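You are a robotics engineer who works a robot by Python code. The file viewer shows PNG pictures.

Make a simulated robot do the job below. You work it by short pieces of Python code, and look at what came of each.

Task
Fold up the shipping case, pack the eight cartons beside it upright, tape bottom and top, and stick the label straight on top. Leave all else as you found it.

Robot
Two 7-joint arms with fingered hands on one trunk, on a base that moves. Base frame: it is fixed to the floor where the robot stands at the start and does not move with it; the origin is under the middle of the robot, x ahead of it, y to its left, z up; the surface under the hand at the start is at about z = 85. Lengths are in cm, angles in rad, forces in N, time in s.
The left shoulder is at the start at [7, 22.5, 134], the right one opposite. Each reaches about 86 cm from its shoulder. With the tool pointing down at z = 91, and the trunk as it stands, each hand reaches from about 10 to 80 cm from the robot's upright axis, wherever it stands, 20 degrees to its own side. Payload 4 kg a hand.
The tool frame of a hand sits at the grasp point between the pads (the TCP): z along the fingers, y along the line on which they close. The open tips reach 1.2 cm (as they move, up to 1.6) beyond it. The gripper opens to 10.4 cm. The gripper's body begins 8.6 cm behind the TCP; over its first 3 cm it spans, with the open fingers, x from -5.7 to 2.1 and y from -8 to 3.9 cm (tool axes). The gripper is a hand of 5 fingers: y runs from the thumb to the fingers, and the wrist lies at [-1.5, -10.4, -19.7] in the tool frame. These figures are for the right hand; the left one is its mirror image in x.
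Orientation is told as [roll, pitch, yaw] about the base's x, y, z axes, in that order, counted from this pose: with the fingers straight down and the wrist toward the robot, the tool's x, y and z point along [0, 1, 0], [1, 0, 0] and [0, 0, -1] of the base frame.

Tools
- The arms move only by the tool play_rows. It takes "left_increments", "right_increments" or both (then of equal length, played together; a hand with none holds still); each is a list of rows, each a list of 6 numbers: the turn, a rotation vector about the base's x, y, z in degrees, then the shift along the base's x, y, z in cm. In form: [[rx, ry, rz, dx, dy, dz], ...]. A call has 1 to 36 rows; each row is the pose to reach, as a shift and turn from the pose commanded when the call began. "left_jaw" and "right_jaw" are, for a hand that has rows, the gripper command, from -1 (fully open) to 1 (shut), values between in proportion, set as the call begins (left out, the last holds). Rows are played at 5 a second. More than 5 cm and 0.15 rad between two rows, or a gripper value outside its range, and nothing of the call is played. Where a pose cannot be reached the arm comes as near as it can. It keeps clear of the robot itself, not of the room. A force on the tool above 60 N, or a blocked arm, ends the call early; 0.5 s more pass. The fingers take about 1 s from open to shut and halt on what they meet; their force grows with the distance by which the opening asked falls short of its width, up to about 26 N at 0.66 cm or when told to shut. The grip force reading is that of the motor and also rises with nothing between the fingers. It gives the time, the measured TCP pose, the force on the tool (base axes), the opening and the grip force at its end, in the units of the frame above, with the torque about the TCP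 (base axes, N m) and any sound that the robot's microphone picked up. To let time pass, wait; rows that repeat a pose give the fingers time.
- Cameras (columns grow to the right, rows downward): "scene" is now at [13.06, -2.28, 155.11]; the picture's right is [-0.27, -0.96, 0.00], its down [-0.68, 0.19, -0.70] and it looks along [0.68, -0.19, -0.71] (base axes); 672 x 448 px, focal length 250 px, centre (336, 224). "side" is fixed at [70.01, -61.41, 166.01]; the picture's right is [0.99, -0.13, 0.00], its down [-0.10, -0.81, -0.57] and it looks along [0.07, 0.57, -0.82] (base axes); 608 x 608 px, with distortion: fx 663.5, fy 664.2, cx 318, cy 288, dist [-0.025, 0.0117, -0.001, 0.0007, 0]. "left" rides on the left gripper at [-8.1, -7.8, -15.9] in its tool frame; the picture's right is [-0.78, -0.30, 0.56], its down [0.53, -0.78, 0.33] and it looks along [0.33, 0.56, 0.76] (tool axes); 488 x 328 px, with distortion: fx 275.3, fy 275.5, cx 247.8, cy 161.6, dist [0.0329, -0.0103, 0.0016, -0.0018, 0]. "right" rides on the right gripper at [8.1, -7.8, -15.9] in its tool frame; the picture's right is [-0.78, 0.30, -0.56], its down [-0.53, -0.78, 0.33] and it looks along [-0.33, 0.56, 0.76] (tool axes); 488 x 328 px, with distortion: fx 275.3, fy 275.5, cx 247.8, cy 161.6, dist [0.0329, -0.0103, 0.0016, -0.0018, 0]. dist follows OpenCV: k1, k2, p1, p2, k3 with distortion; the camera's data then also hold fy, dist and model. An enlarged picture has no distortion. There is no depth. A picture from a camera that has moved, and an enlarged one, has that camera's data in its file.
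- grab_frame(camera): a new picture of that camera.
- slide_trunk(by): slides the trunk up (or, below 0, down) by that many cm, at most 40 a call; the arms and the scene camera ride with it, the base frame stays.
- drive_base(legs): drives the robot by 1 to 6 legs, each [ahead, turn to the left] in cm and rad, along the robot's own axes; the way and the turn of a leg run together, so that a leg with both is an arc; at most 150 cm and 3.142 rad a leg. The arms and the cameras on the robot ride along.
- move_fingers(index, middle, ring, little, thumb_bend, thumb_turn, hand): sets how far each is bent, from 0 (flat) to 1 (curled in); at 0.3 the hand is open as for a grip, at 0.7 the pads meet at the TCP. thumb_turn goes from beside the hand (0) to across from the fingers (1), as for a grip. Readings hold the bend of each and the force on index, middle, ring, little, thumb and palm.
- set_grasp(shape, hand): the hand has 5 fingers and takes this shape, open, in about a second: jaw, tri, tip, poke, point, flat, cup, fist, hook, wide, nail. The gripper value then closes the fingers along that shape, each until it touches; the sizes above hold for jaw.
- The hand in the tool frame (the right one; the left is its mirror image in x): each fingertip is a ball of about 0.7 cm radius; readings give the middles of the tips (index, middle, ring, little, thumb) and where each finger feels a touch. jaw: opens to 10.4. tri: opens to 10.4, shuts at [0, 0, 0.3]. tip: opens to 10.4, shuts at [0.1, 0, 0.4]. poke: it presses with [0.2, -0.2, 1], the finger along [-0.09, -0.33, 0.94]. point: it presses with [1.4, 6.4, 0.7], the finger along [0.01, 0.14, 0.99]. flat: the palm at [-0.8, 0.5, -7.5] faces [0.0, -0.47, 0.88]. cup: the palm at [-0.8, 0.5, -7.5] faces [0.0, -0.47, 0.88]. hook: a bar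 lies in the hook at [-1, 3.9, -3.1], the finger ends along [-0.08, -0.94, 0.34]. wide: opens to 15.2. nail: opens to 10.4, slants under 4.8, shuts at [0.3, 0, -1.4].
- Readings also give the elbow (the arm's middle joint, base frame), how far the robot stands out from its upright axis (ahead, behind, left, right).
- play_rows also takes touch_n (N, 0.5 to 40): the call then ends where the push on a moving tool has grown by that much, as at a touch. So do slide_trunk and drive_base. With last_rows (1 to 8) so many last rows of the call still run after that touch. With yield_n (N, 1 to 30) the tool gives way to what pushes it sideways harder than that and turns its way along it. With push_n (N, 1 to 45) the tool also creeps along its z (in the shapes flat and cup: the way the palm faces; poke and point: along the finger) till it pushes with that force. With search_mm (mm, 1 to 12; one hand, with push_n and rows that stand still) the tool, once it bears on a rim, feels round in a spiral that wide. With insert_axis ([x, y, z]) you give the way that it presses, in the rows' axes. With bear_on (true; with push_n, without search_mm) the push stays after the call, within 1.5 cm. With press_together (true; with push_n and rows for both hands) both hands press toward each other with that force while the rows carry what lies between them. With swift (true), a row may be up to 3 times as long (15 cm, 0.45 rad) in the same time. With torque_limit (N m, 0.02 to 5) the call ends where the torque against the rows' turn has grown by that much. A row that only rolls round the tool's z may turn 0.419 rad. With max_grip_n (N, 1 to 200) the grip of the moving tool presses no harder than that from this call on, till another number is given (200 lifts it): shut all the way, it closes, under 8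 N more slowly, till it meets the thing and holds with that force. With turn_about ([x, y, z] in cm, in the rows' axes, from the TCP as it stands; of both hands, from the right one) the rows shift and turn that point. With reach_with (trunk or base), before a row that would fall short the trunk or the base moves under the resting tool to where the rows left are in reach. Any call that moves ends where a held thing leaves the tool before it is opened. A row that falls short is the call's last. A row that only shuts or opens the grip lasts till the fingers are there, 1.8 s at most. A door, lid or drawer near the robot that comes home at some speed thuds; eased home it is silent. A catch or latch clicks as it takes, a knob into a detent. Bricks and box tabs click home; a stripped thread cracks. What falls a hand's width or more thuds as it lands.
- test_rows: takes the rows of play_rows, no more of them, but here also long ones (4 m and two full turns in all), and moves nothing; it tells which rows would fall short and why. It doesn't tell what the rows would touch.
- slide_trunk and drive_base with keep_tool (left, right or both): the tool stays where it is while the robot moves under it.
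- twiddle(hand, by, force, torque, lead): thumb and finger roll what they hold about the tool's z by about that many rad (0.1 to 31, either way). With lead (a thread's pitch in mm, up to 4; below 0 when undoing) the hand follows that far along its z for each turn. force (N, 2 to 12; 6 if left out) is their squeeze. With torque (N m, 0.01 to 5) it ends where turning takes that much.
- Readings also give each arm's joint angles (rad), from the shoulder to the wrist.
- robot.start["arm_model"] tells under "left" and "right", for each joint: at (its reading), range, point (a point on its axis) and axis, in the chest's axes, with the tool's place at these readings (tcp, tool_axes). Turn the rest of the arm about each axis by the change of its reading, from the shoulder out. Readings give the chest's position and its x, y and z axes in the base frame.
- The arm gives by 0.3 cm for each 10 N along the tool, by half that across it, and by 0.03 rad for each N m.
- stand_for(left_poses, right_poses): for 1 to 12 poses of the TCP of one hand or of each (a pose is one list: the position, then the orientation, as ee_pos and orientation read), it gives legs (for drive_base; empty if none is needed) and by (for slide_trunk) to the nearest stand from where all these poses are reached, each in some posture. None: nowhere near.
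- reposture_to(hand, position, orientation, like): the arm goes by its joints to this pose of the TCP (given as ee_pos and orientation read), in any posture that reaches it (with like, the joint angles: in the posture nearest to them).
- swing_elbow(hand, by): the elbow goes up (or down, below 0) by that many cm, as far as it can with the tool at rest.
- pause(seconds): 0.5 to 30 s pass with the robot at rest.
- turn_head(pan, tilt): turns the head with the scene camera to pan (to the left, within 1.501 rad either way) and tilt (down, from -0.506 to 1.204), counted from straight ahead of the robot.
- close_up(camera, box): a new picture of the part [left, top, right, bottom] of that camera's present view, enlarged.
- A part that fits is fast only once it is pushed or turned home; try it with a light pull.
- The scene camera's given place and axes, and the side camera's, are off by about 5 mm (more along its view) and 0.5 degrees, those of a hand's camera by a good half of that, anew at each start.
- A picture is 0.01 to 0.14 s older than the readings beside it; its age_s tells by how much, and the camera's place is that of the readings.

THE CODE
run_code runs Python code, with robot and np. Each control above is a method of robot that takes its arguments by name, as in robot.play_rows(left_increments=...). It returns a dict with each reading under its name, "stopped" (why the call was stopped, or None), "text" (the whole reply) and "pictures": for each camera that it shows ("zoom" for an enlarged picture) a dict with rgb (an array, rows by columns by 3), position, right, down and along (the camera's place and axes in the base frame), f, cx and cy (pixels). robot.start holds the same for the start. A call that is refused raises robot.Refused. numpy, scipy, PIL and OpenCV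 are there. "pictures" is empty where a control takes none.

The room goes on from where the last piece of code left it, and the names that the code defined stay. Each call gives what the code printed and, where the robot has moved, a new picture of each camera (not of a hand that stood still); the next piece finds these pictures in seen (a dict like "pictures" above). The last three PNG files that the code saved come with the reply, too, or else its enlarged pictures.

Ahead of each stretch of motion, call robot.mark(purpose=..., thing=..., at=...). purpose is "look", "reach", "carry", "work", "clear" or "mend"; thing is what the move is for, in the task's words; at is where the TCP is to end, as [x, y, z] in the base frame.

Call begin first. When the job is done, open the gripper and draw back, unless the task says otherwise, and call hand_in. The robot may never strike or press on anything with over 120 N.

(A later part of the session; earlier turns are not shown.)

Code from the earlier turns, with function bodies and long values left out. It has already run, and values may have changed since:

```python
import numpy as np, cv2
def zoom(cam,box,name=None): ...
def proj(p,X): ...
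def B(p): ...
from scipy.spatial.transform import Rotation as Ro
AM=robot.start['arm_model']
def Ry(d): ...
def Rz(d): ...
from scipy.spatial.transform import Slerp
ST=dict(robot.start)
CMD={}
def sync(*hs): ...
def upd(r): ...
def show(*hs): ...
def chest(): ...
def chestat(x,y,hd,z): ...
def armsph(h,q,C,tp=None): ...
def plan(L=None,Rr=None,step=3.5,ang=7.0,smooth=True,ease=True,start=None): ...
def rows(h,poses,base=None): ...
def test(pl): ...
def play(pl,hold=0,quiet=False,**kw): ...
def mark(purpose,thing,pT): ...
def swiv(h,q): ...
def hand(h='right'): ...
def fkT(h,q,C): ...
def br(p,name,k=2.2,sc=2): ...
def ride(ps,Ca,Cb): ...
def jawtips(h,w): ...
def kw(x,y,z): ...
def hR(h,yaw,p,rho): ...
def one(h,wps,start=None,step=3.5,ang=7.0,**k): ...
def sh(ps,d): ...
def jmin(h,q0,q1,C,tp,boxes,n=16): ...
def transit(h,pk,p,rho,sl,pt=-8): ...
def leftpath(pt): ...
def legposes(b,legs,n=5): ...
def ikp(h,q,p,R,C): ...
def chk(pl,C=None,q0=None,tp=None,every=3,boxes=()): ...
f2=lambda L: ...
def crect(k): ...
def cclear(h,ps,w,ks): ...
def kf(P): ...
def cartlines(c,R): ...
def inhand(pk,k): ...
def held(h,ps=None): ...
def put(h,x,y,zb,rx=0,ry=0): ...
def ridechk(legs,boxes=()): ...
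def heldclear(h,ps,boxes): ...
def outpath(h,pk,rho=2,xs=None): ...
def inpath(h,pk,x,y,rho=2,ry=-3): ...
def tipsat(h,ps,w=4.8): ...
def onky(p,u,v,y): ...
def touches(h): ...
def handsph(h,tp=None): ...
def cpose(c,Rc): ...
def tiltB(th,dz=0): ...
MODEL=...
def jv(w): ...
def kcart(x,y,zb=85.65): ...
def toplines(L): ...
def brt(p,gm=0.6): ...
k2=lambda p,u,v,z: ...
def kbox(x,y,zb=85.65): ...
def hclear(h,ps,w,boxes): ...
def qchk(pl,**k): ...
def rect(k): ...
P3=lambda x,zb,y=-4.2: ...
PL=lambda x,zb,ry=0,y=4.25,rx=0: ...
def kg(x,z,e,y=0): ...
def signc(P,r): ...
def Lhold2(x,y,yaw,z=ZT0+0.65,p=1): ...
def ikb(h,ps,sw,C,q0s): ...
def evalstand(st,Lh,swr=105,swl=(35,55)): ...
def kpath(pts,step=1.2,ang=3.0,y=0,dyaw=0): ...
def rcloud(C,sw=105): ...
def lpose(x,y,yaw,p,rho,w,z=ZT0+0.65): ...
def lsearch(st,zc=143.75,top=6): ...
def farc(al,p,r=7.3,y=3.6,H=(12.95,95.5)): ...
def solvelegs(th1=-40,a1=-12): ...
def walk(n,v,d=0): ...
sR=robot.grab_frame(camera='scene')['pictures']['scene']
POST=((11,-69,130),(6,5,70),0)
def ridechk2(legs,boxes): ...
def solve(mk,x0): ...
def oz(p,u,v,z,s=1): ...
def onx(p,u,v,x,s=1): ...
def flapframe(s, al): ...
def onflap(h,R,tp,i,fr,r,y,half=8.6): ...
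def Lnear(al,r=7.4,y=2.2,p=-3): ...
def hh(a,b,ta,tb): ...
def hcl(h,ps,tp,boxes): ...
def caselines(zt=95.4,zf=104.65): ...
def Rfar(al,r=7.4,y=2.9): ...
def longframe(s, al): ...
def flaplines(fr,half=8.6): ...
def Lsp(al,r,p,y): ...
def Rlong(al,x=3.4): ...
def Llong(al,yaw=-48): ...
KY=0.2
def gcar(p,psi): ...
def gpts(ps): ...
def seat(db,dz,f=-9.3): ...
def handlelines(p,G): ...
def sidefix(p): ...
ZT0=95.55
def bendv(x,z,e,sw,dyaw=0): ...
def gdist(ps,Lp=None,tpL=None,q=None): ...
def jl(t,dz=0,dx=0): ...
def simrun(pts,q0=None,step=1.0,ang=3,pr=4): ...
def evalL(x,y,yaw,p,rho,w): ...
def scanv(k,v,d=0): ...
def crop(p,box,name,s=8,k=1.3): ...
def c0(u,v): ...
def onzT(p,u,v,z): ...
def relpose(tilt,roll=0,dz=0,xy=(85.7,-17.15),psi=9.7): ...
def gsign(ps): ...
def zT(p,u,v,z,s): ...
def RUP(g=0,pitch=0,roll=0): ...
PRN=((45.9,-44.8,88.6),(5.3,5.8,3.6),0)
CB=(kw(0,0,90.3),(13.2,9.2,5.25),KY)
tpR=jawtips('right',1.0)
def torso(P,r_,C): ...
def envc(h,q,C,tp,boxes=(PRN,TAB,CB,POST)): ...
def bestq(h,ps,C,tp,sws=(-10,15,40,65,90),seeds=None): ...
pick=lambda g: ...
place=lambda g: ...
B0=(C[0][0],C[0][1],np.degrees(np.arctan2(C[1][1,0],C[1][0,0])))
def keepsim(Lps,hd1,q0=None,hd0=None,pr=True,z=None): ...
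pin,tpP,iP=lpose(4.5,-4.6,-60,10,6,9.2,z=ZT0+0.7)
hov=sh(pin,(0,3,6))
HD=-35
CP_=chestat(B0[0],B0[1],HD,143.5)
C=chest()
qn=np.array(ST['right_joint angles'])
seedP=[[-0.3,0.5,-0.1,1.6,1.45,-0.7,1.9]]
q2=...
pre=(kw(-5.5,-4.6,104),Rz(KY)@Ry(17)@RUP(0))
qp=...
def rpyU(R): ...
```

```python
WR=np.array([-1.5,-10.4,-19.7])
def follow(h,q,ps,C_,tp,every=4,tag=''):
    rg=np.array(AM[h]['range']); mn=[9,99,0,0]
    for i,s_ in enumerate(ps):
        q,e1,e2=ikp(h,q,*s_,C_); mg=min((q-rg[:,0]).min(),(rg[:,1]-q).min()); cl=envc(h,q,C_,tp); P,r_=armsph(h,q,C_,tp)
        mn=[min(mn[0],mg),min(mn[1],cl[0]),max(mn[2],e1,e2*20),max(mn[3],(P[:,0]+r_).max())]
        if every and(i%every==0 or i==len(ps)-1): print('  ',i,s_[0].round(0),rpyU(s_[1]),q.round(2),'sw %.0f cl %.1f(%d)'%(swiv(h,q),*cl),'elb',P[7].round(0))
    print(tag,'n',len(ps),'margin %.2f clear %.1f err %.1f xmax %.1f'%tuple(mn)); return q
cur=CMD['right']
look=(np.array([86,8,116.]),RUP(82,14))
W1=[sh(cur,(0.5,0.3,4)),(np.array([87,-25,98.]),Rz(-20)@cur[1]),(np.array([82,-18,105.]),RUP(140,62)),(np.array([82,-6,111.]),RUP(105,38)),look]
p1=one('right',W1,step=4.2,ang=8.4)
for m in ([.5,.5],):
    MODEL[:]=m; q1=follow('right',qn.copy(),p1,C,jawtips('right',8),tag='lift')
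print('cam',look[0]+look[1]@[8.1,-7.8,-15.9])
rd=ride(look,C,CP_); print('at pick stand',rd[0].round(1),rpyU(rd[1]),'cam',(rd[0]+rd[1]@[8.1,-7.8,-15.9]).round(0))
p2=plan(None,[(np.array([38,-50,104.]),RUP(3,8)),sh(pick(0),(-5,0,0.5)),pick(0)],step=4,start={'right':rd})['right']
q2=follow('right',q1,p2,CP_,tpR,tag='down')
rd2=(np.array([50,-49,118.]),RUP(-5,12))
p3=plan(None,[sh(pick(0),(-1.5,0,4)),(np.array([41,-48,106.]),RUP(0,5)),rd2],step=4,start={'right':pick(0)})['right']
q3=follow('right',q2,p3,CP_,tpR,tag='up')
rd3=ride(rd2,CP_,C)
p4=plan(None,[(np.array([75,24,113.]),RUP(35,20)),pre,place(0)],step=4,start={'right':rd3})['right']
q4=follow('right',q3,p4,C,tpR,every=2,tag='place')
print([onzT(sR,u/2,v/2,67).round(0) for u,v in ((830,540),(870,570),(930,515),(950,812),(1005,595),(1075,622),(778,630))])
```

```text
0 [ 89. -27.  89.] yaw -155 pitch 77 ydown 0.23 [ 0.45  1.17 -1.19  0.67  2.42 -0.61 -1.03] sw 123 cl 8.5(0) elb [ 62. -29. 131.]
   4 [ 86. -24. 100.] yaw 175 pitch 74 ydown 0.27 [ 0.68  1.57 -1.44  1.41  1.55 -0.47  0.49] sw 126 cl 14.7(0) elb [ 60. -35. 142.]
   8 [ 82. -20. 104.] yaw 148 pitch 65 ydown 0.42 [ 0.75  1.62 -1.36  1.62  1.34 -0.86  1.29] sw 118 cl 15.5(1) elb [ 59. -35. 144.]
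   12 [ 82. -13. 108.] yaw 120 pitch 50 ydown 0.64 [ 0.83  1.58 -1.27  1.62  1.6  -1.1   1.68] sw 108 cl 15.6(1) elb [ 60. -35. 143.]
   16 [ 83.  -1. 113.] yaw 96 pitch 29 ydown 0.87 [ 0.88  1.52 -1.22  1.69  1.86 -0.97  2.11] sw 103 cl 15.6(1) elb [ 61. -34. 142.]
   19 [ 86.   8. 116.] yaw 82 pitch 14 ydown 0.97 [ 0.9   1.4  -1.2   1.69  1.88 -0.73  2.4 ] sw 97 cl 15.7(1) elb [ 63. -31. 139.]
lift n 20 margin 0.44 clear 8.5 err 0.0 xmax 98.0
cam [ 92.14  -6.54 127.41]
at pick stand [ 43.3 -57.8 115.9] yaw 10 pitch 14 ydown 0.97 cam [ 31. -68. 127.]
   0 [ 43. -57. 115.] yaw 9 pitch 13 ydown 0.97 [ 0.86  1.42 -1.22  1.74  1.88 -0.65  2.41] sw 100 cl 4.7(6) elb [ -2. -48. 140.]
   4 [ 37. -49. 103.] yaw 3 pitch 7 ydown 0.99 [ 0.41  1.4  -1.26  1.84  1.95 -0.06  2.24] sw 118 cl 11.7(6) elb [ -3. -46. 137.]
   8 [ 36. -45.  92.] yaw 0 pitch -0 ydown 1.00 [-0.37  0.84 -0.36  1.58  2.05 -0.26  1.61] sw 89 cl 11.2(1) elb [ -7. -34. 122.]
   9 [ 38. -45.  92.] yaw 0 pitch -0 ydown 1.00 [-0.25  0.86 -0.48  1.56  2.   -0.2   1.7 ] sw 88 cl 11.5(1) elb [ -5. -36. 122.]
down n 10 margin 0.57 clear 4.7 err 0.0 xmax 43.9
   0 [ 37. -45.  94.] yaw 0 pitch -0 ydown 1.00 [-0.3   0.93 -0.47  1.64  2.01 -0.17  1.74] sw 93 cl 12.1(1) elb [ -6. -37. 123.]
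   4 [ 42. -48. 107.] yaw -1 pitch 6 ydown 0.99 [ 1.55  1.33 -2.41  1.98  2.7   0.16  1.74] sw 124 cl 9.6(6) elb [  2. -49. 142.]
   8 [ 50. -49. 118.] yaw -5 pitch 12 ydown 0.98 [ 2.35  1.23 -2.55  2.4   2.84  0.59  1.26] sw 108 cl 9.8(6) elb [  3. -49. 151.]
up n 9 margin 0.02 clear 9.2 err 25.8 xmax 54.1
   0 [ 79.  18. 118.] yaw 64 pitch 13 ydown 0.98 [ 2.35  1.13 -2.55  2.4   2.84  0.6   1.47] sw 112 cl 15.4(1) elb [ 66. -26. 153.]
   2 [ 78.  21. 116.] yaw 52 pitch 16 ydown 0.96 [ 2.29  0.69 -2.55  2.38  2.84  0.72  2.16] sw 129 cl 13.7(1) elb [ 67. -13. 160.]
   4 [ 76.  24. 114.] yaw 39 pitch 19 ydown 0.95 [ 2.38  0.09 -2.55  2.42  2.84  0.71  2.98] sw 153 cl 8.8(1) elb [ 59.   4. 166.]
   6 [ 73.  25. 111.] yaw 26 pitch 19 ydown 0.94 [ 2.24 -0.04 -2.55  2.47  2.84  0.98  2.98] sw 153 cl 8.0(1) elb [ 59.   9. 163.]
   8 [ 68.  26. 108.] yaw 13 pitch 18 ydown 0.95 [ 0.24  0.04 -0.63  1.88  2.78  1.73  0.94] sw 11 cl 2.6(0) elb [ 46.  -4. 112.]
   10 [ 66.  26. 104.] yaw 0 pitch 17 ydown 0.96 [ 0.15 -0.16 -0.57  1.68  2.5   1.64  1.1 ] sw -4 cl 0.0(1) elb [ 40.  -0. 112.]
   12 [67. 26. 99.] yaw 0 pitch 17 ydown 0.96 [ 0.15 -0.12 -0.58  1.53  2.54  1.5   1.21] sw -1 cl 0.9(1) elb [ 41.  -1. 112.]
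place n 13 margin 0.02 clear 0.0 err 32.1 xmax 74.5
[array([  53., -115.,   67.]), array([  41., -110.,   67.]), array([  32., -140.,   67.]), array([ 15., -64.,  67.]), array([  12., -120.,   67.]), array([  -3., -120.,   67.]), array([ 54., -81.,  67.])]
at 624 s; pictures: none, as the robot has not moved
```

```python
HD=-30; CP_=chestat(B0[0],B0[1],HD,143.5); GAM=12
look=(np.array([85,1,113.]),RUP(92,26)); rid=(np.array([79,16,118.]),RUP(74,16))
W1=[sh(cur,(0.5,0.3,4)),(np.array([87,-25,98.]),Rz(-20)@cur[1]),(np.array([83,-18,105.]),RUP(140,62)),(np.array([83,-8,109.5]),RUP(110,42)),look]
p1=one('right',W1,step=4.2,ang=8.4); p1b=plan(None,[rid],step=4.2,start={'right':look})['right']
print('cam',look[0]+look[1]@[8.1,-7.8,-15.9])
rd=ride(rid,C,CP_); print('at pick stand',rd[0].round(1),rpyU(rd[1]),'cam',(rd[0]+rd[1]@[8.1,-7.8,-15.9]).round(0))
for m in ([.5,.5],[.6,1]):
    MODEL[:]=m; ev=3 if m[0]==.5 else 0
    q1=follow('right',qn.copy(),p1+p1b,C,jawtips('right',8),every=0,tag='lift'); print(q1.round(2))
    p2=plan(None,[(np.array([40,-46,108.]),RUP(GAM,14)),(np.array([33,-46,97.]),RUP(GAM,6)),sh(pick(GAM),(-4,-0.8,0.3)),pick(GAM)],step=4,start={'right':rd})['right']
    q2=follow('right',q1,p2,CP_,tpR,every=ev,tag='down')
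    for W in ([(np.array([39,-44,106.]),RUP(GAM,22)),(np.array([44,-42,115.]),RUP(0,40)),(np.array([50,-38,121.]),RUP(-30,42))],
              [(np.array([39,-44,106.]),RUP(GAM,22)),(np.array([44,-42,115.]),RUP(-10,40)),(np.array([50,-33,121.]),RUP(-50,35))]):
        p3=plan(None,[sh(pick(GAM),(-1.5,0,4))]+W,step=4,start={'right':pick(GAM)})['right']
        q3=follow('right',q2,p3,CP_,tpR,every=ev,tag='up')
        rd3=ride(W[-1],CP_,C); pre=sh(place(GAM),(-1,0,5.5))
        p4=plan(None,[pre,place(GAM)],step=4,start={'right':rd3})['right']
        q4=follow('right',q3,p4,C,tpR,every=ev,tag='place')
MODEL[:]=[.5,.5]
```

```text
cam [ 93.47  -9.58 126.98]
at pick stand [ 53.3 -46.  117.9] yaw 7 pitch 16 ydown 0.96 cam [ 41. -56. 130.]
lift n 25 margin 0.02 clear 3.8 err 0.7 xmax 98.0
[ 0.22  0.72 -0.06  2.02  1.   -1.44  2.92]
   0 [ 52. -46. 117.] yaw 7 pitch 16 ydown 0.96 [ 0.14  0.6   0.08  2.05  0.96 -1.53  2.8 ] sw 35 cl 10.2(1) elb [ 10. -38. 117.]
   3 [ 42. -46. 110.] yaw 11 pitch 14 ydown 0.97 [-0.24  0.5   0.38  2.07  1.05 -1.44  2.42] sw 37 cl 8.1(1) elb [  2. -30. 115.]
   6 [ 34. -46. 101.] yaw 12 pitch 9 ydown 0.99 [-0.47  0.38  0.51  1.86  1.24 -1.24  1.96] sw 46 cl 6.3(1) elb [ -3. -24. 116.]
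   9 [ 36. -45.  92.] yaw 12 pitch 0 ydown 1.00 [-0.35  0.28  0.45  1.48  1.39 -1.12  1.55] sw 41 cl 4.9(1) elb [  1. -23. 113.]
   10 [ 38. -45.  92.] yaw 12 pitch 0 ydown 1.00 [-0.31  0.26  0.41  1.48  1.35 -1.09  1.58] sw 37 cl 4.8(1) elb [  3. -23. 113.]
down n 11 margin 0.20 clear 4.8 err 0.0 xmax 52.8
   0 [ 37. -45.  94.] yaw 12 pitch 0 ydown 1.00 [-0.36  0.27  0.44  1.56  1.35 -1.12  1.63] sw 39 cl 4.9(1) elb [  1. -22. 113.]
   3 [ 38. -44. 104.] yaw 12 pitch 16 ydown 0.96 [-0.4   0.44  0.39  2.01  1.04 -1.31  2.26] sw 43 cl 7.0(1) elb [ -2. -27. 116.]
   6 [ 42. -43. 113.] yaw 4 pitch 34 ydown 0.83 [-0.03  0.57  0.15  2.25  0.82 -1.86  2.89] sw 35 cl 9.3(1) elb [  6. -35. 116.]
   9 [ 47. -40. 118.] yaw -13 pitch 41 ydown 0.76 [ 0.38  0.26 -0.01  2.31  0.43 -1.99  2.98] sw 14 cl 7.5(1) elb [ 22. -33. 115.]
   12 [ 50. -38. 121.] yaw -30 pitch 42 ydown 0.74 [ 0.59 -0.38  0.26  2.23 -0.98 -1.99  2.35] sw -26 cl 2.2(1) elb [ 36. -18. 119.]
up n 13 margin 0.02 clear 2.2 err 14.7 xmax 56.5
   0 [ 69.  18. 120.] yaw 35 pitch 40 ydown 0.77 [ 0.46 -0.38  0.14  2.22 -0.78 -1.99  2.6 ] sw -23 cl 1.0(1) elb [ 44.   9. 117.]
   3 [ 66.  25. 111.] yaw 21 pitch 26 ydown 0.90 [ 0.03 -0.38 -0.14  2.04 -0.72 -1.61  2.98] sw -24 cl -6.5(1) elb [ 33.   2. 113.]
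   6 [ 66.  26. 101.] yaw 13 pitch 17 ydown 0.96 [-0.09 -0.38  0.03  1.77 -0.91 -1.06  2.98] sw -30 cl -9.1(1) elb [ 31.   0. 113.]
   7 [67. 26. 99.] yaw 13 pitch 17 ydown 0.96 [-0.06 -0.38  0.1   1.72 -0.91 -1.01  2.98] sw -31 cl -8.5(1) elb [ 31.   0. 113.]
place n 8 margin 0.02 clear -9.5 err 16.0 xmax 78.5
   0 [ 38. -45.  94.] yaw 12 pitch 0 ydown 1.00 [-0.35  0.27  0.44  1.55  1.35 -1.12  1.63] sw 39 cl 4.9(1) elb [  1. -22. 113.]
   3 [ 38. -44. 103.] yaw 12 pitch 15 ydown 0.96 [-0.41  0.44  0.4   2.01  1.05 -1.3   2.24] sw 43 cl 6.9(1) elb [ -2. -26. 116.]
   6 [ 41. -43. 111.] yaw 2 pitch 30 ydown 0.86 [-0.14  0.49  0.25  2.24  0.78 -1.77  2.8 ] sw 33 cl 8.1(1) elb [  5. -31. 115.]
   9 [ 45. -41. 116.] yaw -14 pitch 39 ydown 0.77 [ 0.23  0.28  0.06  2.31  0.43 -1.99  2.98] sw 15 cl 7.0(1) elb [ 18. -31. 113.]
   12 [ 48. -38. 119.] yaw -34 pitch 37 ydown 0.80 [ 0.39 -0.38  0.17  2.34 -0.75 -1.99  2.55] sw -24 cl 0.5(1) elb [ 32. -15. 116.]
   15 [ 50. -33. 121.] yaw -50 pitch 35 ydown 0.82 [ 0.32 -0.38 -0.12  2.27 -0.88 -1.99  2.98] sw -18 cl -0.3(1) elb [ 30. -14. 115.]
up n 16 margin 0.02 clear -0.3 err 9.7 xmax 52.8
   0 [ 66.  19. 120.] yaw 17 pitch 33 ydown 0.84 [ 0.26 -0.38 -0.14  2.23 -0.84 -1.99  2.98] sw -19 cl -1.1(1) elb [ 39.   7. 115.]
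   3 [ 66.  25. 110.] yaw 14 pitch 23 ydown 0.92 [ 0.   -0.38 -0.15  1.99 -0.84 -1.53  2.98] sw -25 cl -7.2(1) elb [ 33.   2. 113.]
   6 [ 66.  26. 100.] yaw 13 pitch 17 ydown 0.96 [-0.08 -0.38  0.04  1.76 -0.91 -1.06  2.98] sw -30 cl -9.0(1) elb [ 31.   0. 113.]
   7 [67. 26. 99.] yaw 13 pitch 17 ydown 0.96 [-0.06 -0.38  0.1   1.72 -0.91 -1.01  2.98] sw -31 cl -8.5(1) elb [ 31.   0. 113.]
place n 8 margin 0.02 clear -9.6 err 15.9 xmax 77.6
lift n 25 margin 0.03 clear 1.9 err 0.0 xmax 98.0
[ 0.22  0.54  0.06  2.02  0.9  -1.6   2.8 ]
down n 11 margin 0.29 clear 4.9 err 0.0 xmax 52.8
up n 13 margin 0.02 clear 2.2 err 14.7 xmax 55.0
place n 8 margin 0.02 clear -9.5 err 16.0 xmax 78.5
up n 16 margin -0.01 clear -0.3 err 9.7 xmax 52.8
place n 8 margin 0.02 clear -9.6 err 15.9 xmax 77.6
at 624 s; pictures: none, as the robot has not moved
```

```python
tp8=jawtips('right',8)
look=(np.array([85,3,115.]),RUP(88,20))
for sw in (80,95):
    qk,er=ikb('right',look,sw,C,[[0.9,1.4,-1.2,1.69,-1.26,0.73,-0.74]]); print('look',sw,round(er,3),qk.round(2))
lift=(np.array([85,-24,101.]),Rz(0)@cur[1])
p0_=one('right',[sh(cur,(0.5,0.3,4)),lift],step=4); ql=follow('right',qn.copy(),p0_,C,tp8,every=0); print(ql.round(2))
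qk,er=ikb('right',look,88,C,[[0.9,1.4,-1.2,1.69,-1.26,0.73,-0.74]])
def jline(qa,qb,C_,tp,n=9):
    a=fkT('right',qa,C_)[0]; b_=fkT('right',qb,C_)[0]; u=(b_-a)/np.linalg.norm(b_-a)
    for t in np.linspace(0,1,n):
        q=qa+(qb-qa)*t; ps=fkT('right',q,C_); P,r_=armsph('right',q,C_,tp); d=ps[0]-a; s=np.clip(d@u,0,np.linalg.norm(b_-a))
        print('  ',round(t,2),ps[0].round(0),rpyU(ps[1]),np.round(envc('right',q,C_,tp),1),'dev %.0f xmax %.0f ymin %.0f zmin %.0f'%(np.linalg.norm(d-u*s),(P[:,0]+r_).max(),(P[:,1]-r_).min(),(P[:,2]-r_).min()),'elb',P[7].round(0))
jline(ql,qk,C,tp8)
rid=(np.array([80,14,118.]),RUP(76,16)); rd=ride(rid,C,CP_)
for m in ([.5,.5],[.6,1]):
    MODEL[:]=m; ev=3 if m[0]==.5 else 0
    q1=follow('right',qk.copy(),plan(None,[rid],step=4.2,start={'right':look})['right'],C,tp8,every=ev,tag='ride')
    p2=plan(None,[(np.array([40,-46,108.]),RUP(GAM,14)),(np.array([33,-46,97.]),RUP(GAM,6)),sh(pick(GAM),(-4,-0.8,0.3)),pick(GAM)],step=4,start={'right':rd})['right']
    q2=follow('right',q1,p2,CP_,tpR,every=ev,tag='down')
    p3=plan(None,[sh(pick(GAM),(-1.5,0,4)),(np.array([39,-45,104.]),RUP(GAM,10))],step=4,start={'right':pick(GAM)})['right']
    q3=follow('right',q2,p3,CP_,tpR,every=ev,tag='up')
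MODEL[:]=[.5,.5]
car=(np.array([70,20,119.]),RUP(20,15)); qc,er=ikb('right',car,85,C,[[1.1,0.3,-1.9,1.5,0.6,-1.5,-0.9]]); print('carry',qc.round(2),er)
jline(q3,qc,CP_,tpR)
```

```text
look 80 0.0 [ 0.09  1.26 -0.17  1.67 -1.46  1.12 -0.85]
look 95 0.0 [ 0.46  1.44 -0.71  1.67 -1.27  0.93 -0.9 ]
 n 5 margin 0.44 clear 8.3 err 0.0 xmax 98.0
[ 0.54  1.6  -1.3   1.38  2.1  -0.45 -0.5 ]
   0.0 [ 85. -24. 101.] yaw -155 pitch 77 ydown 0.23 [14.5  0. ] dev 0 xmax 94 ymin -41 zmin 99 elb [ 59. -35. 143.]
   0.12 [ 92. -23. 103.] yaw -56 pitch 70 ydown 0.11 [13.  0.] dev 7 xmax 99 ymin -40 zmin 101 elb [ 60. -35. 142.]
   0.25 [ 97. -18. 107.] yaw -23 pitch 49 ydown 0.06 [13.6  0. ] dev 12 xmax 102 ymin -40 zmin 106 elb [ 60. -34. 142.]
   0.38 [100. -11. 113.] yaw -3 pitch 29 ydown 0.12 [15.6  1. ] dev 15 xmax 102 ymin -40 zmin 111 elb [ 60. -34. 141.]
   0.5 [ 99.  -4. 118.] yaw 17 pitch 11 ydown 0.30 [15.6  1. ] dev 15 xmax 101 ymin -39 zmin 113 elb [ 61. -34. 140.]
   0.62 [ 94.   2. 120.] yaw 38 pitch -1 ydown 0.55 [15.5  1. ] dev 11 xmax 98 ymin -39 zmin 115 elb [ 61. -33. 139.]
   0.75 [ 89.   6. 120.] yaw 60 pitch -3 ydown 0.80 [15.5  1. ] dev 7 xmax 93 ymin -39 zmin 114 elb [ 61. -33. 138.]
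   0.88 [ 86.   6. 118.] yaw 78 pitch 4 ydown 0.95 [15.4  1. ] dev 4 xmax 95 ymin -39 zmin 111 elb [ 61. -33. 137.]
   1.0 [ 85.   3. 115.] yaw 88 pitch 20 ydown 0.94 [15.4  1. ] dev 0 xmax 95 ymin -38 zmin 109 elb [ 61. -33. 136.]
   0 [ 84.   5. 116.] yaw 86 pitch 19 ydown 0.94 [ 0.21  1.35 -0.38  1.73 -1.42  0.98 -0.75] sw 87 cl 15.3(1) elb [ 61. -33. 136.]
   3 [ 80.  14. 118.] yaw 76 pitch 16 ydown 0.96 [ 0.38  1.19 -0.49  1.99 -1.85  1.   -0.13] sw 76 cl 15.0(1) elb [ 62. -30. 132.]
ride n 4 margin 0.52 clear 15.0 err 0.0 xmax 94.0
   0 [ 50. -47. 117.] yaw 9 pitch 16 ydown 0.96 [ 0.29  1.25 -0.47  2.02 -1.83  0.92 -0.15] sw 80 cl 10.7(6) elb [  3. -48. 133.]
   3 [ 42. -46. 110.] yaw 11 pitch 14 ydown 0.97 [-0.14  1.55 -0.51  2.06 -1.7   0.35 -0.32] sw 112 cl 11.2(6) elb [ -1. -48. 142.]
   6 [ 34. -46. 101.] yaw 12 pitch 9 ydown 0.99 [-0.62  1.43 -0.34  1.85 -0.3   0.17 -1.97] sw 127 cl 11.9(6) elb [ -3. -46. 138.]
   9 [ 36. -45.  92.] yaw 12 pitch 0 ydown 1.00 [-0.33  1.01 -0.49  1.48 -0.47  0.39 -2.09] sw 108 cl 12.6(6) elb [ -3. -40. 126.]
   10 [ 38. -45.  92.] yaw 12 pitch 0 ydown 1.00 [-0.24  1.01 -0.57  1.48 -0.5   0.35 -2.04] sw 105 cl 12.7(1) elb [ -2. -41. 125.]
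down n 11 margin 0.44 clear 10.7 err 0.0 xmax 51.5
   0 [ 38. -45.  94.] yaw 12 pitch 0 ydown 1.00 [-0.3   1.05 -0.53  1.54 -0.48  0.34 -2.05] sw 107 cl 13.0(6) elb [ -3. -41. 126.]
   3 [ 38. -45. 103.] yaw 12 pitch 8 ydown 0.99 [-0.01  1.46 -0.91  1.91 -0.54  0.08 -1.66] sw 123 cl 11.8(6) elb [ -1. -47. 138.]
   4 [ 39. -45. 104.] yaw 12 pitch 10 ydown 0.98 [ 0.64  1.5  -1.53  1.95 -1.16  0.07 -0.97] sw 124 cl 11.0(6) elb [  0. -48. 140.]
up n 5 margin 0.56 clear 11.0 err 0.0 xmax 40.2
ride n 4 margin 0.52 clear 15.0 err 0.0 xmax 94.0
down n 11 margin 0.44 clear 10.7 err 0.0 xmax 51.5
up n 5 margin 0.56 clear 10.9 err 0.0 xmax 40.2
carry [ 1.28  0.72 -1.61  2.26  0.61 -1.71 -1.33] 1.6568001087971347e-10
   0.0 [ 39. -45. 104.] yaw 12 pitch 10 ydown 0.98 [10.9  6. ] dev 0 xmax 40 ymin -59 zmin 100 elb [  0. -48. 140.]
   0.12 [ 46. -45. 109.] yaw 2 pitch -3 ydown 1.00 [9.7 6. ] dev 4 xmax 47 ymin -57 zmin 103 elb [  3. -49. 138.]
   0.25 [ 51. -45. 113.] yaw -9 pitch -11 ydown 0.97 [8.9 6. ] dev 7 xmax 53 ymin -55 zmin 107 elb [  5. -50. 136.]
   0.38 [ 55. -46. 116.] yaw -20 pitch -13 ydown 0.94 [8.5 6. ] dev 9 xmax 57 ymin -56 zmin 110 elb [  8. -50. 135.]
   0.5 [ 57. -45. 117.] yaw -30 pitch -11 ydown 0.93 [8.2 6. ] dev 10 xmax 59 ymin -56 zmin 111 elb [ 12. -50. 134.]
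   0.62 [ 57. -44. 118.] yaw -38 pitch -6 ydown 0.94 [8.2 6. ] dev 9 xmax 60 ymin -56 zmin 112 elb [ 15. -50. 134.]
   0.75 [ 57. -42. 118.] yaw -42 pitch 1 ydown 0.96 [8.6 6. ] dev 7 xmax 60 ymin -56 zmin 113 elb [ 19. -50. 134.]
   0.88 [ 56. -39. 118.] yaw -45 pitch 9 ydown 0.97 [8.7 0. ] dev 4 xmax 59 ymin -55 zmin 114 elb [ 22. -49. 135.]
   1.0 [ 53. -36. 119.] yaw -47 pitch 15 ydown 0.97 [10.5  0. ] dev 0 xmax 56 ymin -54 zmin 115 elb [ 26. -49. 136.]
at 624 s; pictures: none, as the robot has not moved
```

```python
lift=(np.array([86,-24.5,97.]),cur[1])
p0_=one('right',[sh(cur,(0.5,0.3,4)),lift],step=4); ql=follow('right',qn.copy(),p0_,C,tp8,every=0); print(ql.round(2))
look=(np.array([85,4,116.]),RUP(86,20)); qk,er=ikb('right',look,92,C,[[0.9,1.4,-1.2,1.69,-1.26,0.73,-0.74]])
def jq(t,a=0.42):
    q=ql+(qk-ql)*t; s=np.sin(np.pi*t**0.8); q[3]+=a*s; q[0]+=-0.05*s; return q
off=lift[0]-fkT('right',ql,C)[0]
W=[sh(cur,(0.5,0.3,4)),lift]+[fkT('right',jq(t),C) for t in np.linspace(0.1,0.9,9)]+[look]
pA=one('right',W,step=4.3,ang=8.4)
for m in ([.5,.5],[.4,0]):
    MODEL[:]=m; q1=follow('right',qn.copy(),pA,C,tp8,every=2 if m[1] else 0,tag='A'); print(q1.round(2))
MODEL[:]=[.5,.5]
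print([int(np.degrees(Ro.from_matrix(p_[1]@cur[1].T).magnitude())) for p_ in pA])
tpL=np.array(ST['left_fingertips']); qL=np.array(ST['left_joint angles'])
for Lr in ((np.array([63,40,119.]),hR('left',-50,0,0)),(np.array([64,38,119.]),hR('left',-45,-15,0)),(np.array([66,38,119.]),hR('left',-35,-25,0))):
    pL_=one('left',[Lr],step=3); q=follow('left',qL.copy(),pL_,C,tpL,every=4,tag='L')
test({'right':pA})
```

```text
n 4 margin 0.44 clear 8.2 err 0.0 xmax 98.1
[ 0.5   1.49 -1.3   1.23  2.21 -0.44 -0.64]
   0 [ 89. -27.  89.] yaw -155 pitch 77 ydown 0.23 [ 0.45  1.16 -1.18  0.66  2.42 -0.61 -1.04] sw 123 cl 8.5(0) elb [ 62. -29. 131.]
   2 [ 86. -25.  97.] yaw -155 pitch 77 ydown 0.23 [ 0.49  1.49 -1.3   1.21  2.22 -0.45 -0.66] sw 129 cl 13.3(0) elb [ 61. -34. 140.]
   4 [ 85. -20.  97.] yaw -118 pitch 80 ydown 0.17 [ 0.51  1.51 -1.31  1.41  2.03 -0.33 -0.67] sw 127 cl 10.6(0) elb [ 60. -34. 140.]
   6 [ 84. -14.  97.] yaw -61 pitch 79 ydown 0.10 [ 0.54  1.48 -1.31  1.52  1.77 -0.25 -0.66] sw 123 cl 8.4(0) elb [ 61. -34. 140.]
   8 [ 85. -10.  99.] yaw -22 pitch 72 ydown 0.03 [ 0.57  1.48 -1.31  1.63  1.54 -0.16 -0.66] sw 120 cl 7.2(0) elb [ 61. -34. 140.]
   10 [ 85.  -5. 102.] yaw -2 pitch 61 ydown -0.03 [ 0.56  1.48 -1.27  1.72  1.21 -0.07 -0.56] sw 117 cl 6.7(0) elb [ 61. -34. 140.]
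   12 [ 85.  -1. 105.] yaw 11 pitch 50 ydown -0.05 [ 0.39  1.47 -1.05  1.78  0.96 -0.   -0.57] sw 113 cl 7.2(0) elb [ 61. -34. 139.]
   14 [ 85.   3. 109.] yaw 21 pitch 38 ydown -0.04 [ 0.34  1.46 -0.95  1.83  0.83  0.08 -0.68] sw 109 cl 8.4(0) elb [ 61. -34. 139.]
   16 [ 85.   7. 113.] yaw 29 pitch 26 ydown 0.03 [ 0.42  1.46 -1.01  1.86  0.64  0.17 -0.72] sw 108 cl 10.5(0) elb [ 61. -33. 139.]
   18 [ 83.   9. 116.] yaw 37 pitch 15 ydown 0.14 [ 0.49  1.46 -1.04  1.88  0.43  0.27 -0.75] sw 106 cl 13.1(0) elb [ 61. -33. 139.]
   20 [ 82.  11. 119.] yaw 46 pitch 6 ydown 0.29 [ 0.55  1.46 -1.07  1.88  0.21  0.36 -0.78] sw 105 cl 15.6(1) elb [ 61. -33. 140.]
   22 [ 80.  12. 121.] yaw 55 pitch -0 ydown 0.47 [ 0.61  1.46 -1.09  1.88 -0.02  0.45 -0.8 ] sw 104 cl 15.6(1) elb [ 61. -33. 140.]
   24 [ 80.  12. 121.] yaw 65 pitch -4 ydown 0.66 [ 0.67  1.46 -1.11  1.85 -0.26  0.54 -0.81] sw 102 cl 15.6(1) elb [ 62. -33. 140.]
   26 [ 79.  11. 120.] yaw 74 pitch -2 ydown 0.82 [ 0.73  1.46 -1.12  1.82 -0.51  0.63 -0.83] sw 101 cl 15.7(1) elb [ 62. -33. 140.]
   28 [ 80.  10. 119.] yaw 81 pitch 3 ydown 0.93 [ 0.78  1.46 -1.14  1.78 -0.78  0.71 -0.82] sw 100 cl 15.7(1) elb [ 62. -33. 140.]
   30 [ 82.   7. 117.] yaw 85 pitch 12 ydown 0.97 [ 0.84  1.47 -1.14  1.74 -1.06  0.8  -0.81] sw 99 cl 15.7(1) elb [ 62. -33. 141.]
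   32 [ 85.   4. 116.] yaw 86 pitch 20 ydown 0.94 [ 0.87  1.47 -1.15  1.7  -1.25  0.87 -0.82] sw 98 cl 15.7(1) elb [ 62. -33. 141.]
A n 33 margin 0.44 clear 6.7 err 0.0 xmax 98.1
[ 0.87  1.47 -1.15  1.7  -1.25  0.87 -0.82]
A n 33 margin 0.39 clear 6.7 err 0.0 xmax 98.1
[ 0.83  1.47 -1.1   1.7  -1.25  0.87 -0.82]
[0, 0, 0, 6, 15, 23, 31, 39, 47, 55, 63, 71, 78, 86, 94, 102, 110, 118, 126, 134, 143, 151, 159, 167, 174, 177, 169, 162, 155, 148, 142, 136, 133]
   0 [ 61.  43. 102.] yaw 87 pitch 75 ydown 0.22 [ 0.82  0.29 -0.91  1.25  1.09 -1.34 -1.13] sw 48 cl 2.4(2) elb [ 26.  47. 123.]
   4 [ 62.  41. 112.] yaw 90 pitch 84 ydown 0.08 [ 0.91  0.29 -0.79  1.37  1.2  -1.48 -0.88] sw 44 cl 1.2(2) elb [ 27.  49. 125.]
   7 [ 63.  40. 119.] yaw 78 pitch 90 ydown 0.00 [ 0.98  0.28 -0.74  1.41  1.29 -1.53 -0.72] sw 43 cl 0.4(2) elb [ 29.  49. 127.]
L n 8 margin 0.48 clear 0.4 err 0.0 xmax 71.0
   0 [ 61.  43. 102.] yaw 84 pitch 76 ydown 0.20 [ 0.81  0.29 -0.9   1.26  1.1  -1.33 -1.13] sw 48 cl 2.4(2) elb [ 26.  47. 122.]
   4 [ 63.  40. 112.] yaw -13 pitch 84 ydown -0.09 [ 0.82  0.31 -0.72  1.42  1.26 -1.37 -0.89] sw 41 cl 1.6(2) elb [ 26.  48. 123.]
   7 [ 64.  38. 119.] yaw -45 pitch 75 ydown -0.26 [ 0.82  0.3  -0.62  1.5   1.33 -1.35 -0.72] sw 37 cl 1.7(2) elb [ 26.  48. 123.]
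L n 8 margin 0.64 clear 1.6 err 0.0 xmax 71.4
   0 [ 61.  43. 102.] yaw 82 pitch 76 ydown 0.19 [ 0.81  0.29 -0.89  1.26  1.1  -1.32 -1.13] sw 48 cl 2.4(2) elb [ 26.  47. 122.]
   4 [ 64.  40. 112.] yaw -21 pitch 77 ydown -0.20 [ 0.75  0.32 -0.67  1.45  1.25 -1.24 -0.86] sw 39 cl 1.6(2) elb [ 24.  48. 122.]
   7 [ 66.  38. 119.] yaw -35 pitch 65 ydown -0.42 [ 0.71  0.3  -0.55  1.57  1.28 -1.14 -0.66] sw 33 cl 2.1(2) elb [ 24.  47. 120.]
L n 8 margin 0.69 clear 1.6 err 0.0 xmax 72.6
TEST: every row is in reach
at 624 s; pictures: scene, side
```

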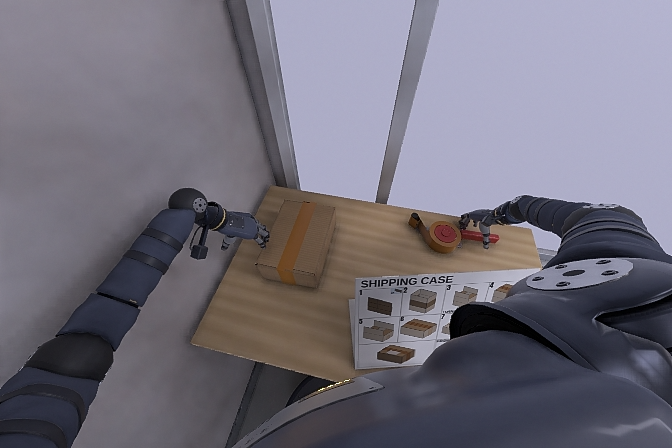

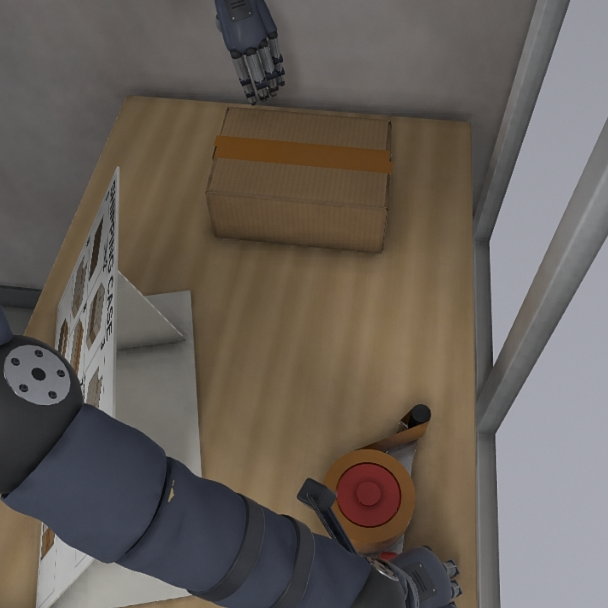

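```python
for Lr in ((np.array([72,40,119.]),hR('left',-35,-15,0)),(np.array([74,39,119.]),hR('left',-30,-25,0)),(np.array([70,36,119.]),hR('left',-35,-15,0))):
    pL_=one('left',[(CMD['left'][0]*0.5+Lr[0]*0.5+[1,-1,-2],Slerp([0,1],Ro.from_matrix([CMD['left'][1],Lr[1]]))(0.5).as_matrix()),Lr],step=3)
    for m in ([.5,.5],[.6,1]):
        MODEL[:]=m; q=follow('left',qL.copy(),pL_,C,tpL,every=3 if m[0]==.5 else 0,tag='L')
        print('   sweep sign',min(signc(*armsph('left',q,chestat(B0[0],B0[1],hd,143.5),tpL)) for hd in np.linspace(37,-34,20)).round(1),ride(Lr,C,CP_)[0].round(0))
MODEL[:]=[.5,.5]
```

```text
0 [ 62.  43. 102.] yaw 84 pitch 76 ydown 0.20 [ 0.82  0.26 -0.9   1.21  1.09 -1.31 -1.13] sw 48 cl 2.9(2) elb [ 27.  47. 122.]
   3 [ 67.  41. 108.] yaw 35 pitch 84 ydown -0.01 [ 0.87  0.19 -0.79  1.16  1.16 -1.26 -0.98] sw 41 cl 3.1(2) elb [ 29.  46. 124.]
   6 [ 71.  40. 115.] yaw -27 pitch 79 ydown -0.18 [ 0.92  0.16 -0.68  1.18  1.19 -1.24 -0.8 ] sw 36 cl 2.0(2) elb [ 31.  46. 125.]
   8 [ 72.  40. 119.] yaw -35 pitch 75 ydown -0.26 [ 0.95  0.15 -0.63  1.21  1.2  -1.22 -0.69] sw 34 cl 1.5(2) elb [ 31.  46. 126.]
L n 9 margin 0.55 clear 1.5 err 0.0 xmax 79.3
   sweep sign 8.3 [ 73. -30. 119.]
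L n 9 margin 0.58 clear 1.5 err 0.0 xmax 79.3
   sweep sign 8.3 [ 73. -30. 119.]
   0 [ 62.  43. 102.] yaw 82 pitch 76 ydown 0.19 [ 0.82  0.26 -0.9   1.22  1.09 -1.3  -1.14] sw 47 cl 2.9(2) elb [ 27.  47. 122.]
   3 [ 68.  40. 107.] yaw 7 pitch 81 ydown -0.09 [ 0.83  0.19 -0.76  1.18  1.17 -1.2  -1.  ] sw 39 cl 2.9(2) elb [ 29.  46. 123.]
   6 [ 72.  39. 115.] yaw -27 pitch 71 ydown -0.32 [ 0.85  0.15 -0.64  1.21  1.21 -1.1  -0.82] sw 33 cl 2.3(2) elb [ 30.  45. 123.]
   8 [ 74.  39. 119.] yaw -30 pitch 65 ydown -0.42 [ 0.85  0.14 -0.58  1.26  1.2  -1.05 -0.7 ] sw 30 cl 2.3(2) elb [ 30.  45. 123.]
L n 9 margin 0.54 clear 2.3 err 0.0 xmax 80.5
   sweep sign 7.1 [ 73. -32. 119.]
L n 9 margin 0.58 clear 2.3 err 0.0 xmax 80.5
   sweep sign 7.1 [ 73. -32. 119.]
   0 [ 62.  43. 102.] yaw 84 pitch 76 ydown 0.20 [ 0.82  0.27 -0.91  1.23  1.08 -1.31 -1.12] sw 48 cl 2.9(2) elb [ 27.  47. 122.]
   3 [ 66.  39. 107.] yaw 36 pitch 84 ydown -0.01 [ 0.83  0.2  -0.8   1.26  1.13 -1.27 -0.92] sw 41 cl 4.0(2) elb [ 28.  46. 123.]
   6 [ 69.  37. 115.] yaw -27 pitch 79 ydown -0.18 [ 0.85  0.17 -0.71  1.35  1.14 -1.24 -0.69] sw 36 cl 4.3(2) elb [ 29.  46. 123.]
   8 [ 70.  36. 119.] yaw -35 pitch 75 ydown -0.26 [ 0.87  0.16 -0.66  1.4   1.13 -1.23 -0.56] sw 34 cl 4.2(2) elb [ 30.  46. 124.]
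L n 9 margin 0.57 clear 2.9 err 0.0 xmax 77.3
   sweep sign 5.6 [ 68. -30. 119.]
L n 9 margin 0.59 clear 2.9 err 0.0 xmax 77.3
   sweep sign 5.6 [ 68. -30. 119.]
at 624 s; pictures: none, as the robot has not moved
```

```python
Lr=(np.array([71,37,119.5]),hR('left',-35,-15,0))
pL_=one('left',[(CMD['left'][0]*0.5+Lr[0]*0.5+[1,-1,-2],Slerp([0,1],Ro.from_matrix([CMD['left'][1],Lr[1]]))(0.5).as_matrix()),Lr],step=1.6); pL_=(pL_+[pL_[-1]]*33)[:33]
pA0=[sh(cur,(0.35,0.2,0.7))]+pA
mark('clear','tape gun',pA0[20][0])
r=play({'right':pA0[:21],'left':pL_[:21]}); print([l for l in r['text'].split('\n') if 'heard' in l])
t=robot.test_rows(right_increments=rows('right',pA0[21:]))['text']; print(t[:300])
if not r['stopped'] and 'every row' in t:
    mark('look','tape leg on the far wall',look[0])
    r=play({'right':pA0[21:]})
zh=robot.grab_frame(camera='right')['pictures']['right']; uv=proj(zh,[B(kw(13,0,90))])[0]; print(uv)
u,v=[int(x) for x in uv]; z1=zoom('right',[max(0,u-55),max(0,v-45),min(488,u+55),min(328,v+45)],'a.png'); br(z1,'a.png',1.8,2)
```

```text
["left joints allow a turn about the tool's z of: [1.222, -1.92]", "right joints allow a turn about the tool's z of: [4.189, -0.175]", 'stops so far: 2']
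right p [ 82.63   9.84 117.8 ] rpy [-80.  13. 134.] F [-1.2  0.4  0.5] Tq [-0.02 -0.01  0.  ] w 9.98 ff [0.0, 0.1, 0.1, 0.0, 0.0, 0.0] elb [ 60. -34. 137.] q [ 0.02  1.42 -0.5   1.9   0.03  0.3  -0.53]
left p [ 70.8   36.99 118.83] rpy [ -0. -15. -35.] F [ 0.4 -0.2  0.5] Tq [-0.02 -0.04 -0.02] w 9.36 ff [0.0, 0.1, 0.0, 0.0, 0.0, 0.1] elb [ 30.  46. 124.] q [ 0.89  0.15 -0.65  1.35  1.15 -1.23 -0.59]
[]
every row is in reach
right fingertips at the last pose, as now bent (base frame): [[83.3, -18.4, 110.7], [81.7, -17.9, 110.7], [80.1, -17.8, 110.8], [78.1, -18.9, 111.5], [83.0, -14.6, 121.6]]
["right joints allow a turn about the tool's z of: [6.283, -0.698]", 'stops so far: 2']
right p [ 84.72   3.68 115.97] rpy [ -1.  71. -94.] F [ 0.6  0.1 -0.7] Tq [-0.02 -0.04  0.  ] w 9.98 ff [0.0, 0.1, 0.1, 0.1, 0.0, 0.1] elb [ 62. -33. 139.] q [ 0.46  1.45 -0.7   1.71 -1.28  0.92 -0.83]
[180.44 181.7 ]
at 632 s; pictures: scene, right, left, side, a.png
```

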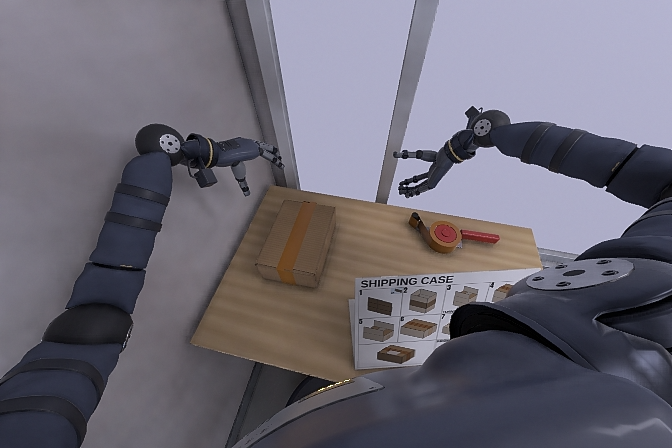

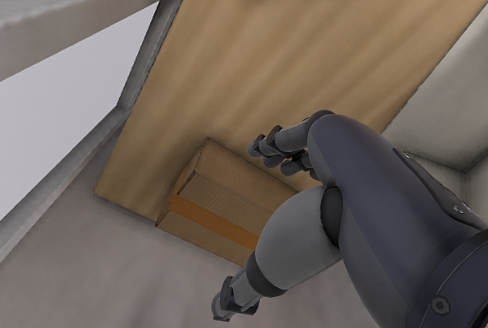

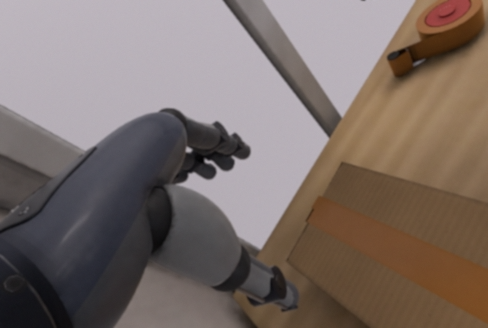

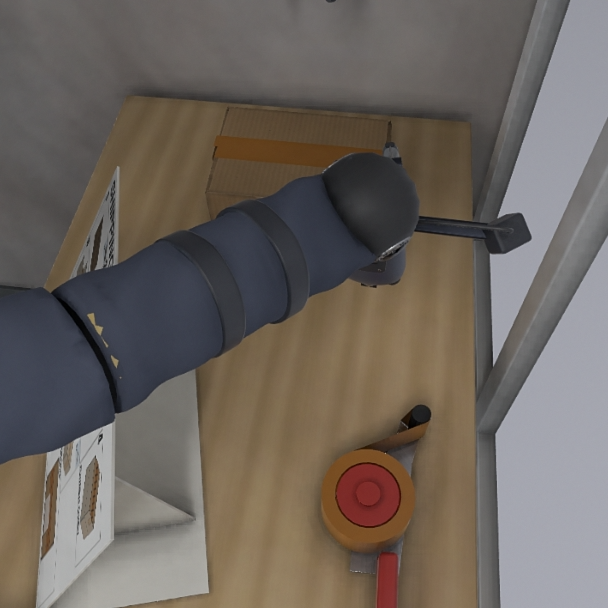

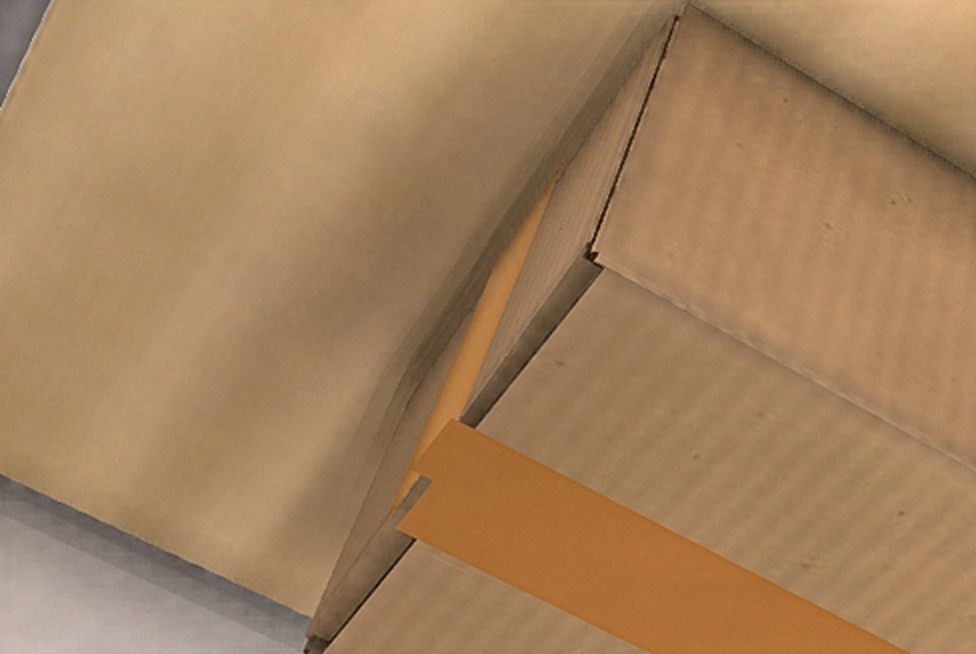

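```python
rid=(np.array([80,13,118.]),RUP(77,15))
mark('reach','label',pick(GAM)[0])
pl=one('right',[rid],step=4.0); test({'right':pl}); r=play({'right':pl})
r=upd(robot.set_grasp(shape='tri',hand='right')); hand('right'); show('left')
print(chest()[0])
ridechk2([[0,np.radians(-67)]],{'post':POST,'prn':PRN,'case':CB})
ridechk2([[0,np.radians(-73)]],{'post':POST})
```

```text
TEST: every row is in reach
["right joints allow a turn about the tool's z of: [4.189, -0.873]", 'stops so far: 2']
right p [ 79.88  12.72 118.1 ] rpy [   0.   75. -102.] F [ 0.1 -0.2 -0.2] Tq [-0.01 -0.    0.01] w 9.98 ff [0.0, 0.0, 0.1, 0.0, 0.0, 0.0] elb [ 62. -31. 136.] q [ 0.52  1.34 -0.72  2.   -1.72  0.82 -0.18]
tips [[0.78, 5.7, 0.24], [-0.91, 5.95, 0.34], [-2.5, -0.71, -5.4], [-3.57, -0.93, -5.6], [-0.02, -5.95, 0.23]]
bend [0.31, 0.3, 0.93, 0.92, 0.34, 0.98] ff [0.0, 0.0, 0.0, 0.0, 0.1, 0.1] grip 0.0
[]
left p [ 70.83  36.98 118.86] rpy [ -0. -15. -35.] F [-0.6  0.2 -0.7] Tq [-0.01 -0.01 -0.03] w 9.36 ff [0.1, 0.0, 0.1, 0.0, 0.0, 0.0] elb [ 30.  46. 124.] q [ 0.89  0.15 -0.65  1.34  1.15 -1.23 -0.59]
[ 19.49   4.33 143.48]
[[0.0, -67.0]] end [ 19.5   4.3 -29.8] {'lwall': 5.0, 'lsign': 8.4, 'lwin': 13.5, 'lpost': 57.2, 'lprn': 31.8, 'lcase': 21.0, 'rwall': 46.7, 'rsign': 1.0, 'rwin': 14.5, 'rpost': 7.1, 'rprn': 19.3, 'rcase': 23.3}
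[[0.0, -73.0]] end [ 19.5   4.3 -35.8] {'lwall': 5.2, 'lsign': 5.5, 'lwin': 13.4, 'lpost': 51.1, 'rwall': 47.3, 'rsign': 1.7, 'rwin': 14.6, 'rpost': 7.1}
at 634 s; pictures: scene, right, side
```

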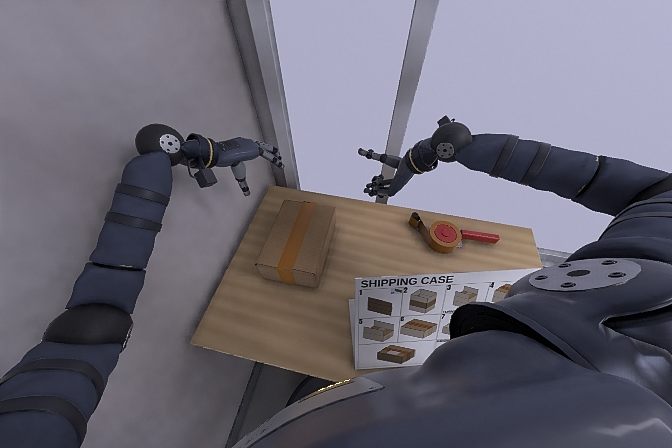

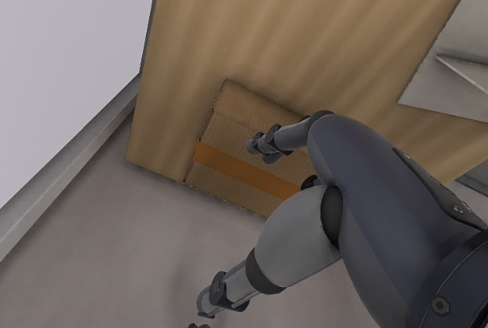

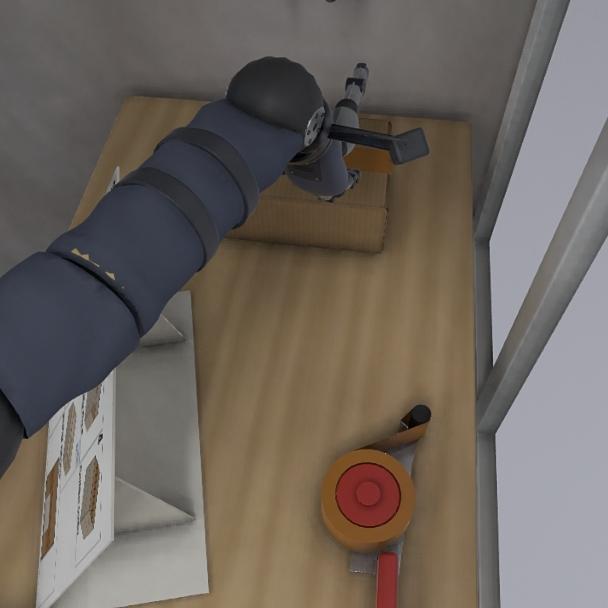

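```python
rid=(np.array([81,13,121.]),RUP(77,14))
r=play({'right':one('right',[rid],step=1.2)},right_jaw=jv(4.0)); hand('right')
ridechk2([[0,np.radians(-67)]],{'post':POST,'prn':PRN,'case':CB})
Cb=chest(); cl=min(signc(*armsph('right',np.array(ST['right_joint angles']),chestat(Cb[0][0],Cb[0][1],hd,Cb[0][2]))) for hd in np.linspace(37,-33,70)); print(cl)
if cl>3.5:
    r=upd(robot.drive_base(legs=[[0,float(np.radians(-67))]])); print(r['stopped'],ST['robot x, y, heading']); sync('left','right'); show()
    sc=robot.grab_frame(camera='scene')['pictures']['scene']; uv=proj(sc,[B(np.array([44,-45,92.]))])[0]; print(uv)
    u,v=[int(x) for x in uv]; zP=zoom('scene',[u-45,v-40,u+45,v+40],'a.png'); br(zP,'a.png',1.3,1.8)
```

```text
["right joints allow a turn about the tool's z of: [6.283, -0.873]", 'stops so far: 2']
right p [ 80.97  12.57 121.26] rpy [   0.   76. -102.] F [-0.9  0.2 -0.4] Tq [-0.01  0.03  0.05] w 4.3 ff [0.0, 0.0, 0.1, 0.0, 0.0, 0.0] elb [ 63. -32. 137.] q [ 0.56  1.35 -0.68  1.99 -1.65  0.87 -0.21]
tips [[0.82, 2.94, 0.43], [-0.92, 2.88, 0.35], [-2.52, -0.62, -5.48], [-3.67, -0.84, -6.2], [0.01, -3.0, 0.34]]
bend [0.53, 0.54, 0.95, 0.96, 0.53, 1.0] ff [0.0, 0.0, 0.1, 0.0, 0.0, 0.0] grip 8.8
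[]
[[0.0, -67.0]] end [ 19.5   4.3 -29.8] {'lwall': 5.0, 'lsign': 8.4, 'lwin': 13.5, 'lpost': 57.2, 'lprn': 31.8, 'lcase': 21.0, 'rwall': 47.3, 'rsign': 5.1, 'rwin': 13.6, 'rpost': 7.0, 'rprn': 23.9, 'rcase': 27.4}
5.083474564649013
None [20.09, -0.81, -0.729]
left p [ 71.08 -27.93 118.95] rpy [  -0.  -15. -100.] F [-1.  -0.6 -0.1] Tq [ 0.01 -0.03 -0.01] w 9.36 ff [0.1, 0.0, 0.1, 0.1, 0.0, 0.1] elb [ 61.  12. 124.] q [ 0.89  0.15 -0.65  1.34  1.15 -1.23 -0.59]
right p [ 53.39 -47.32 121.11] rpy [   0.   76. -167.] F [-0.2  0.  -1.3] Tq [ 0.   -0.02  0.  ] w 4.02 ff [0.1, 0.0, 0.0, 0.1, 0.0, 0.0] elb [  6. -50. 137.] q [ 0.56  1.36 -0.68  1.99 -1.65  0.87 -0.21]
[377.33 246.27]
at 641 s; pictures: scene, right, left, side, a.png
```

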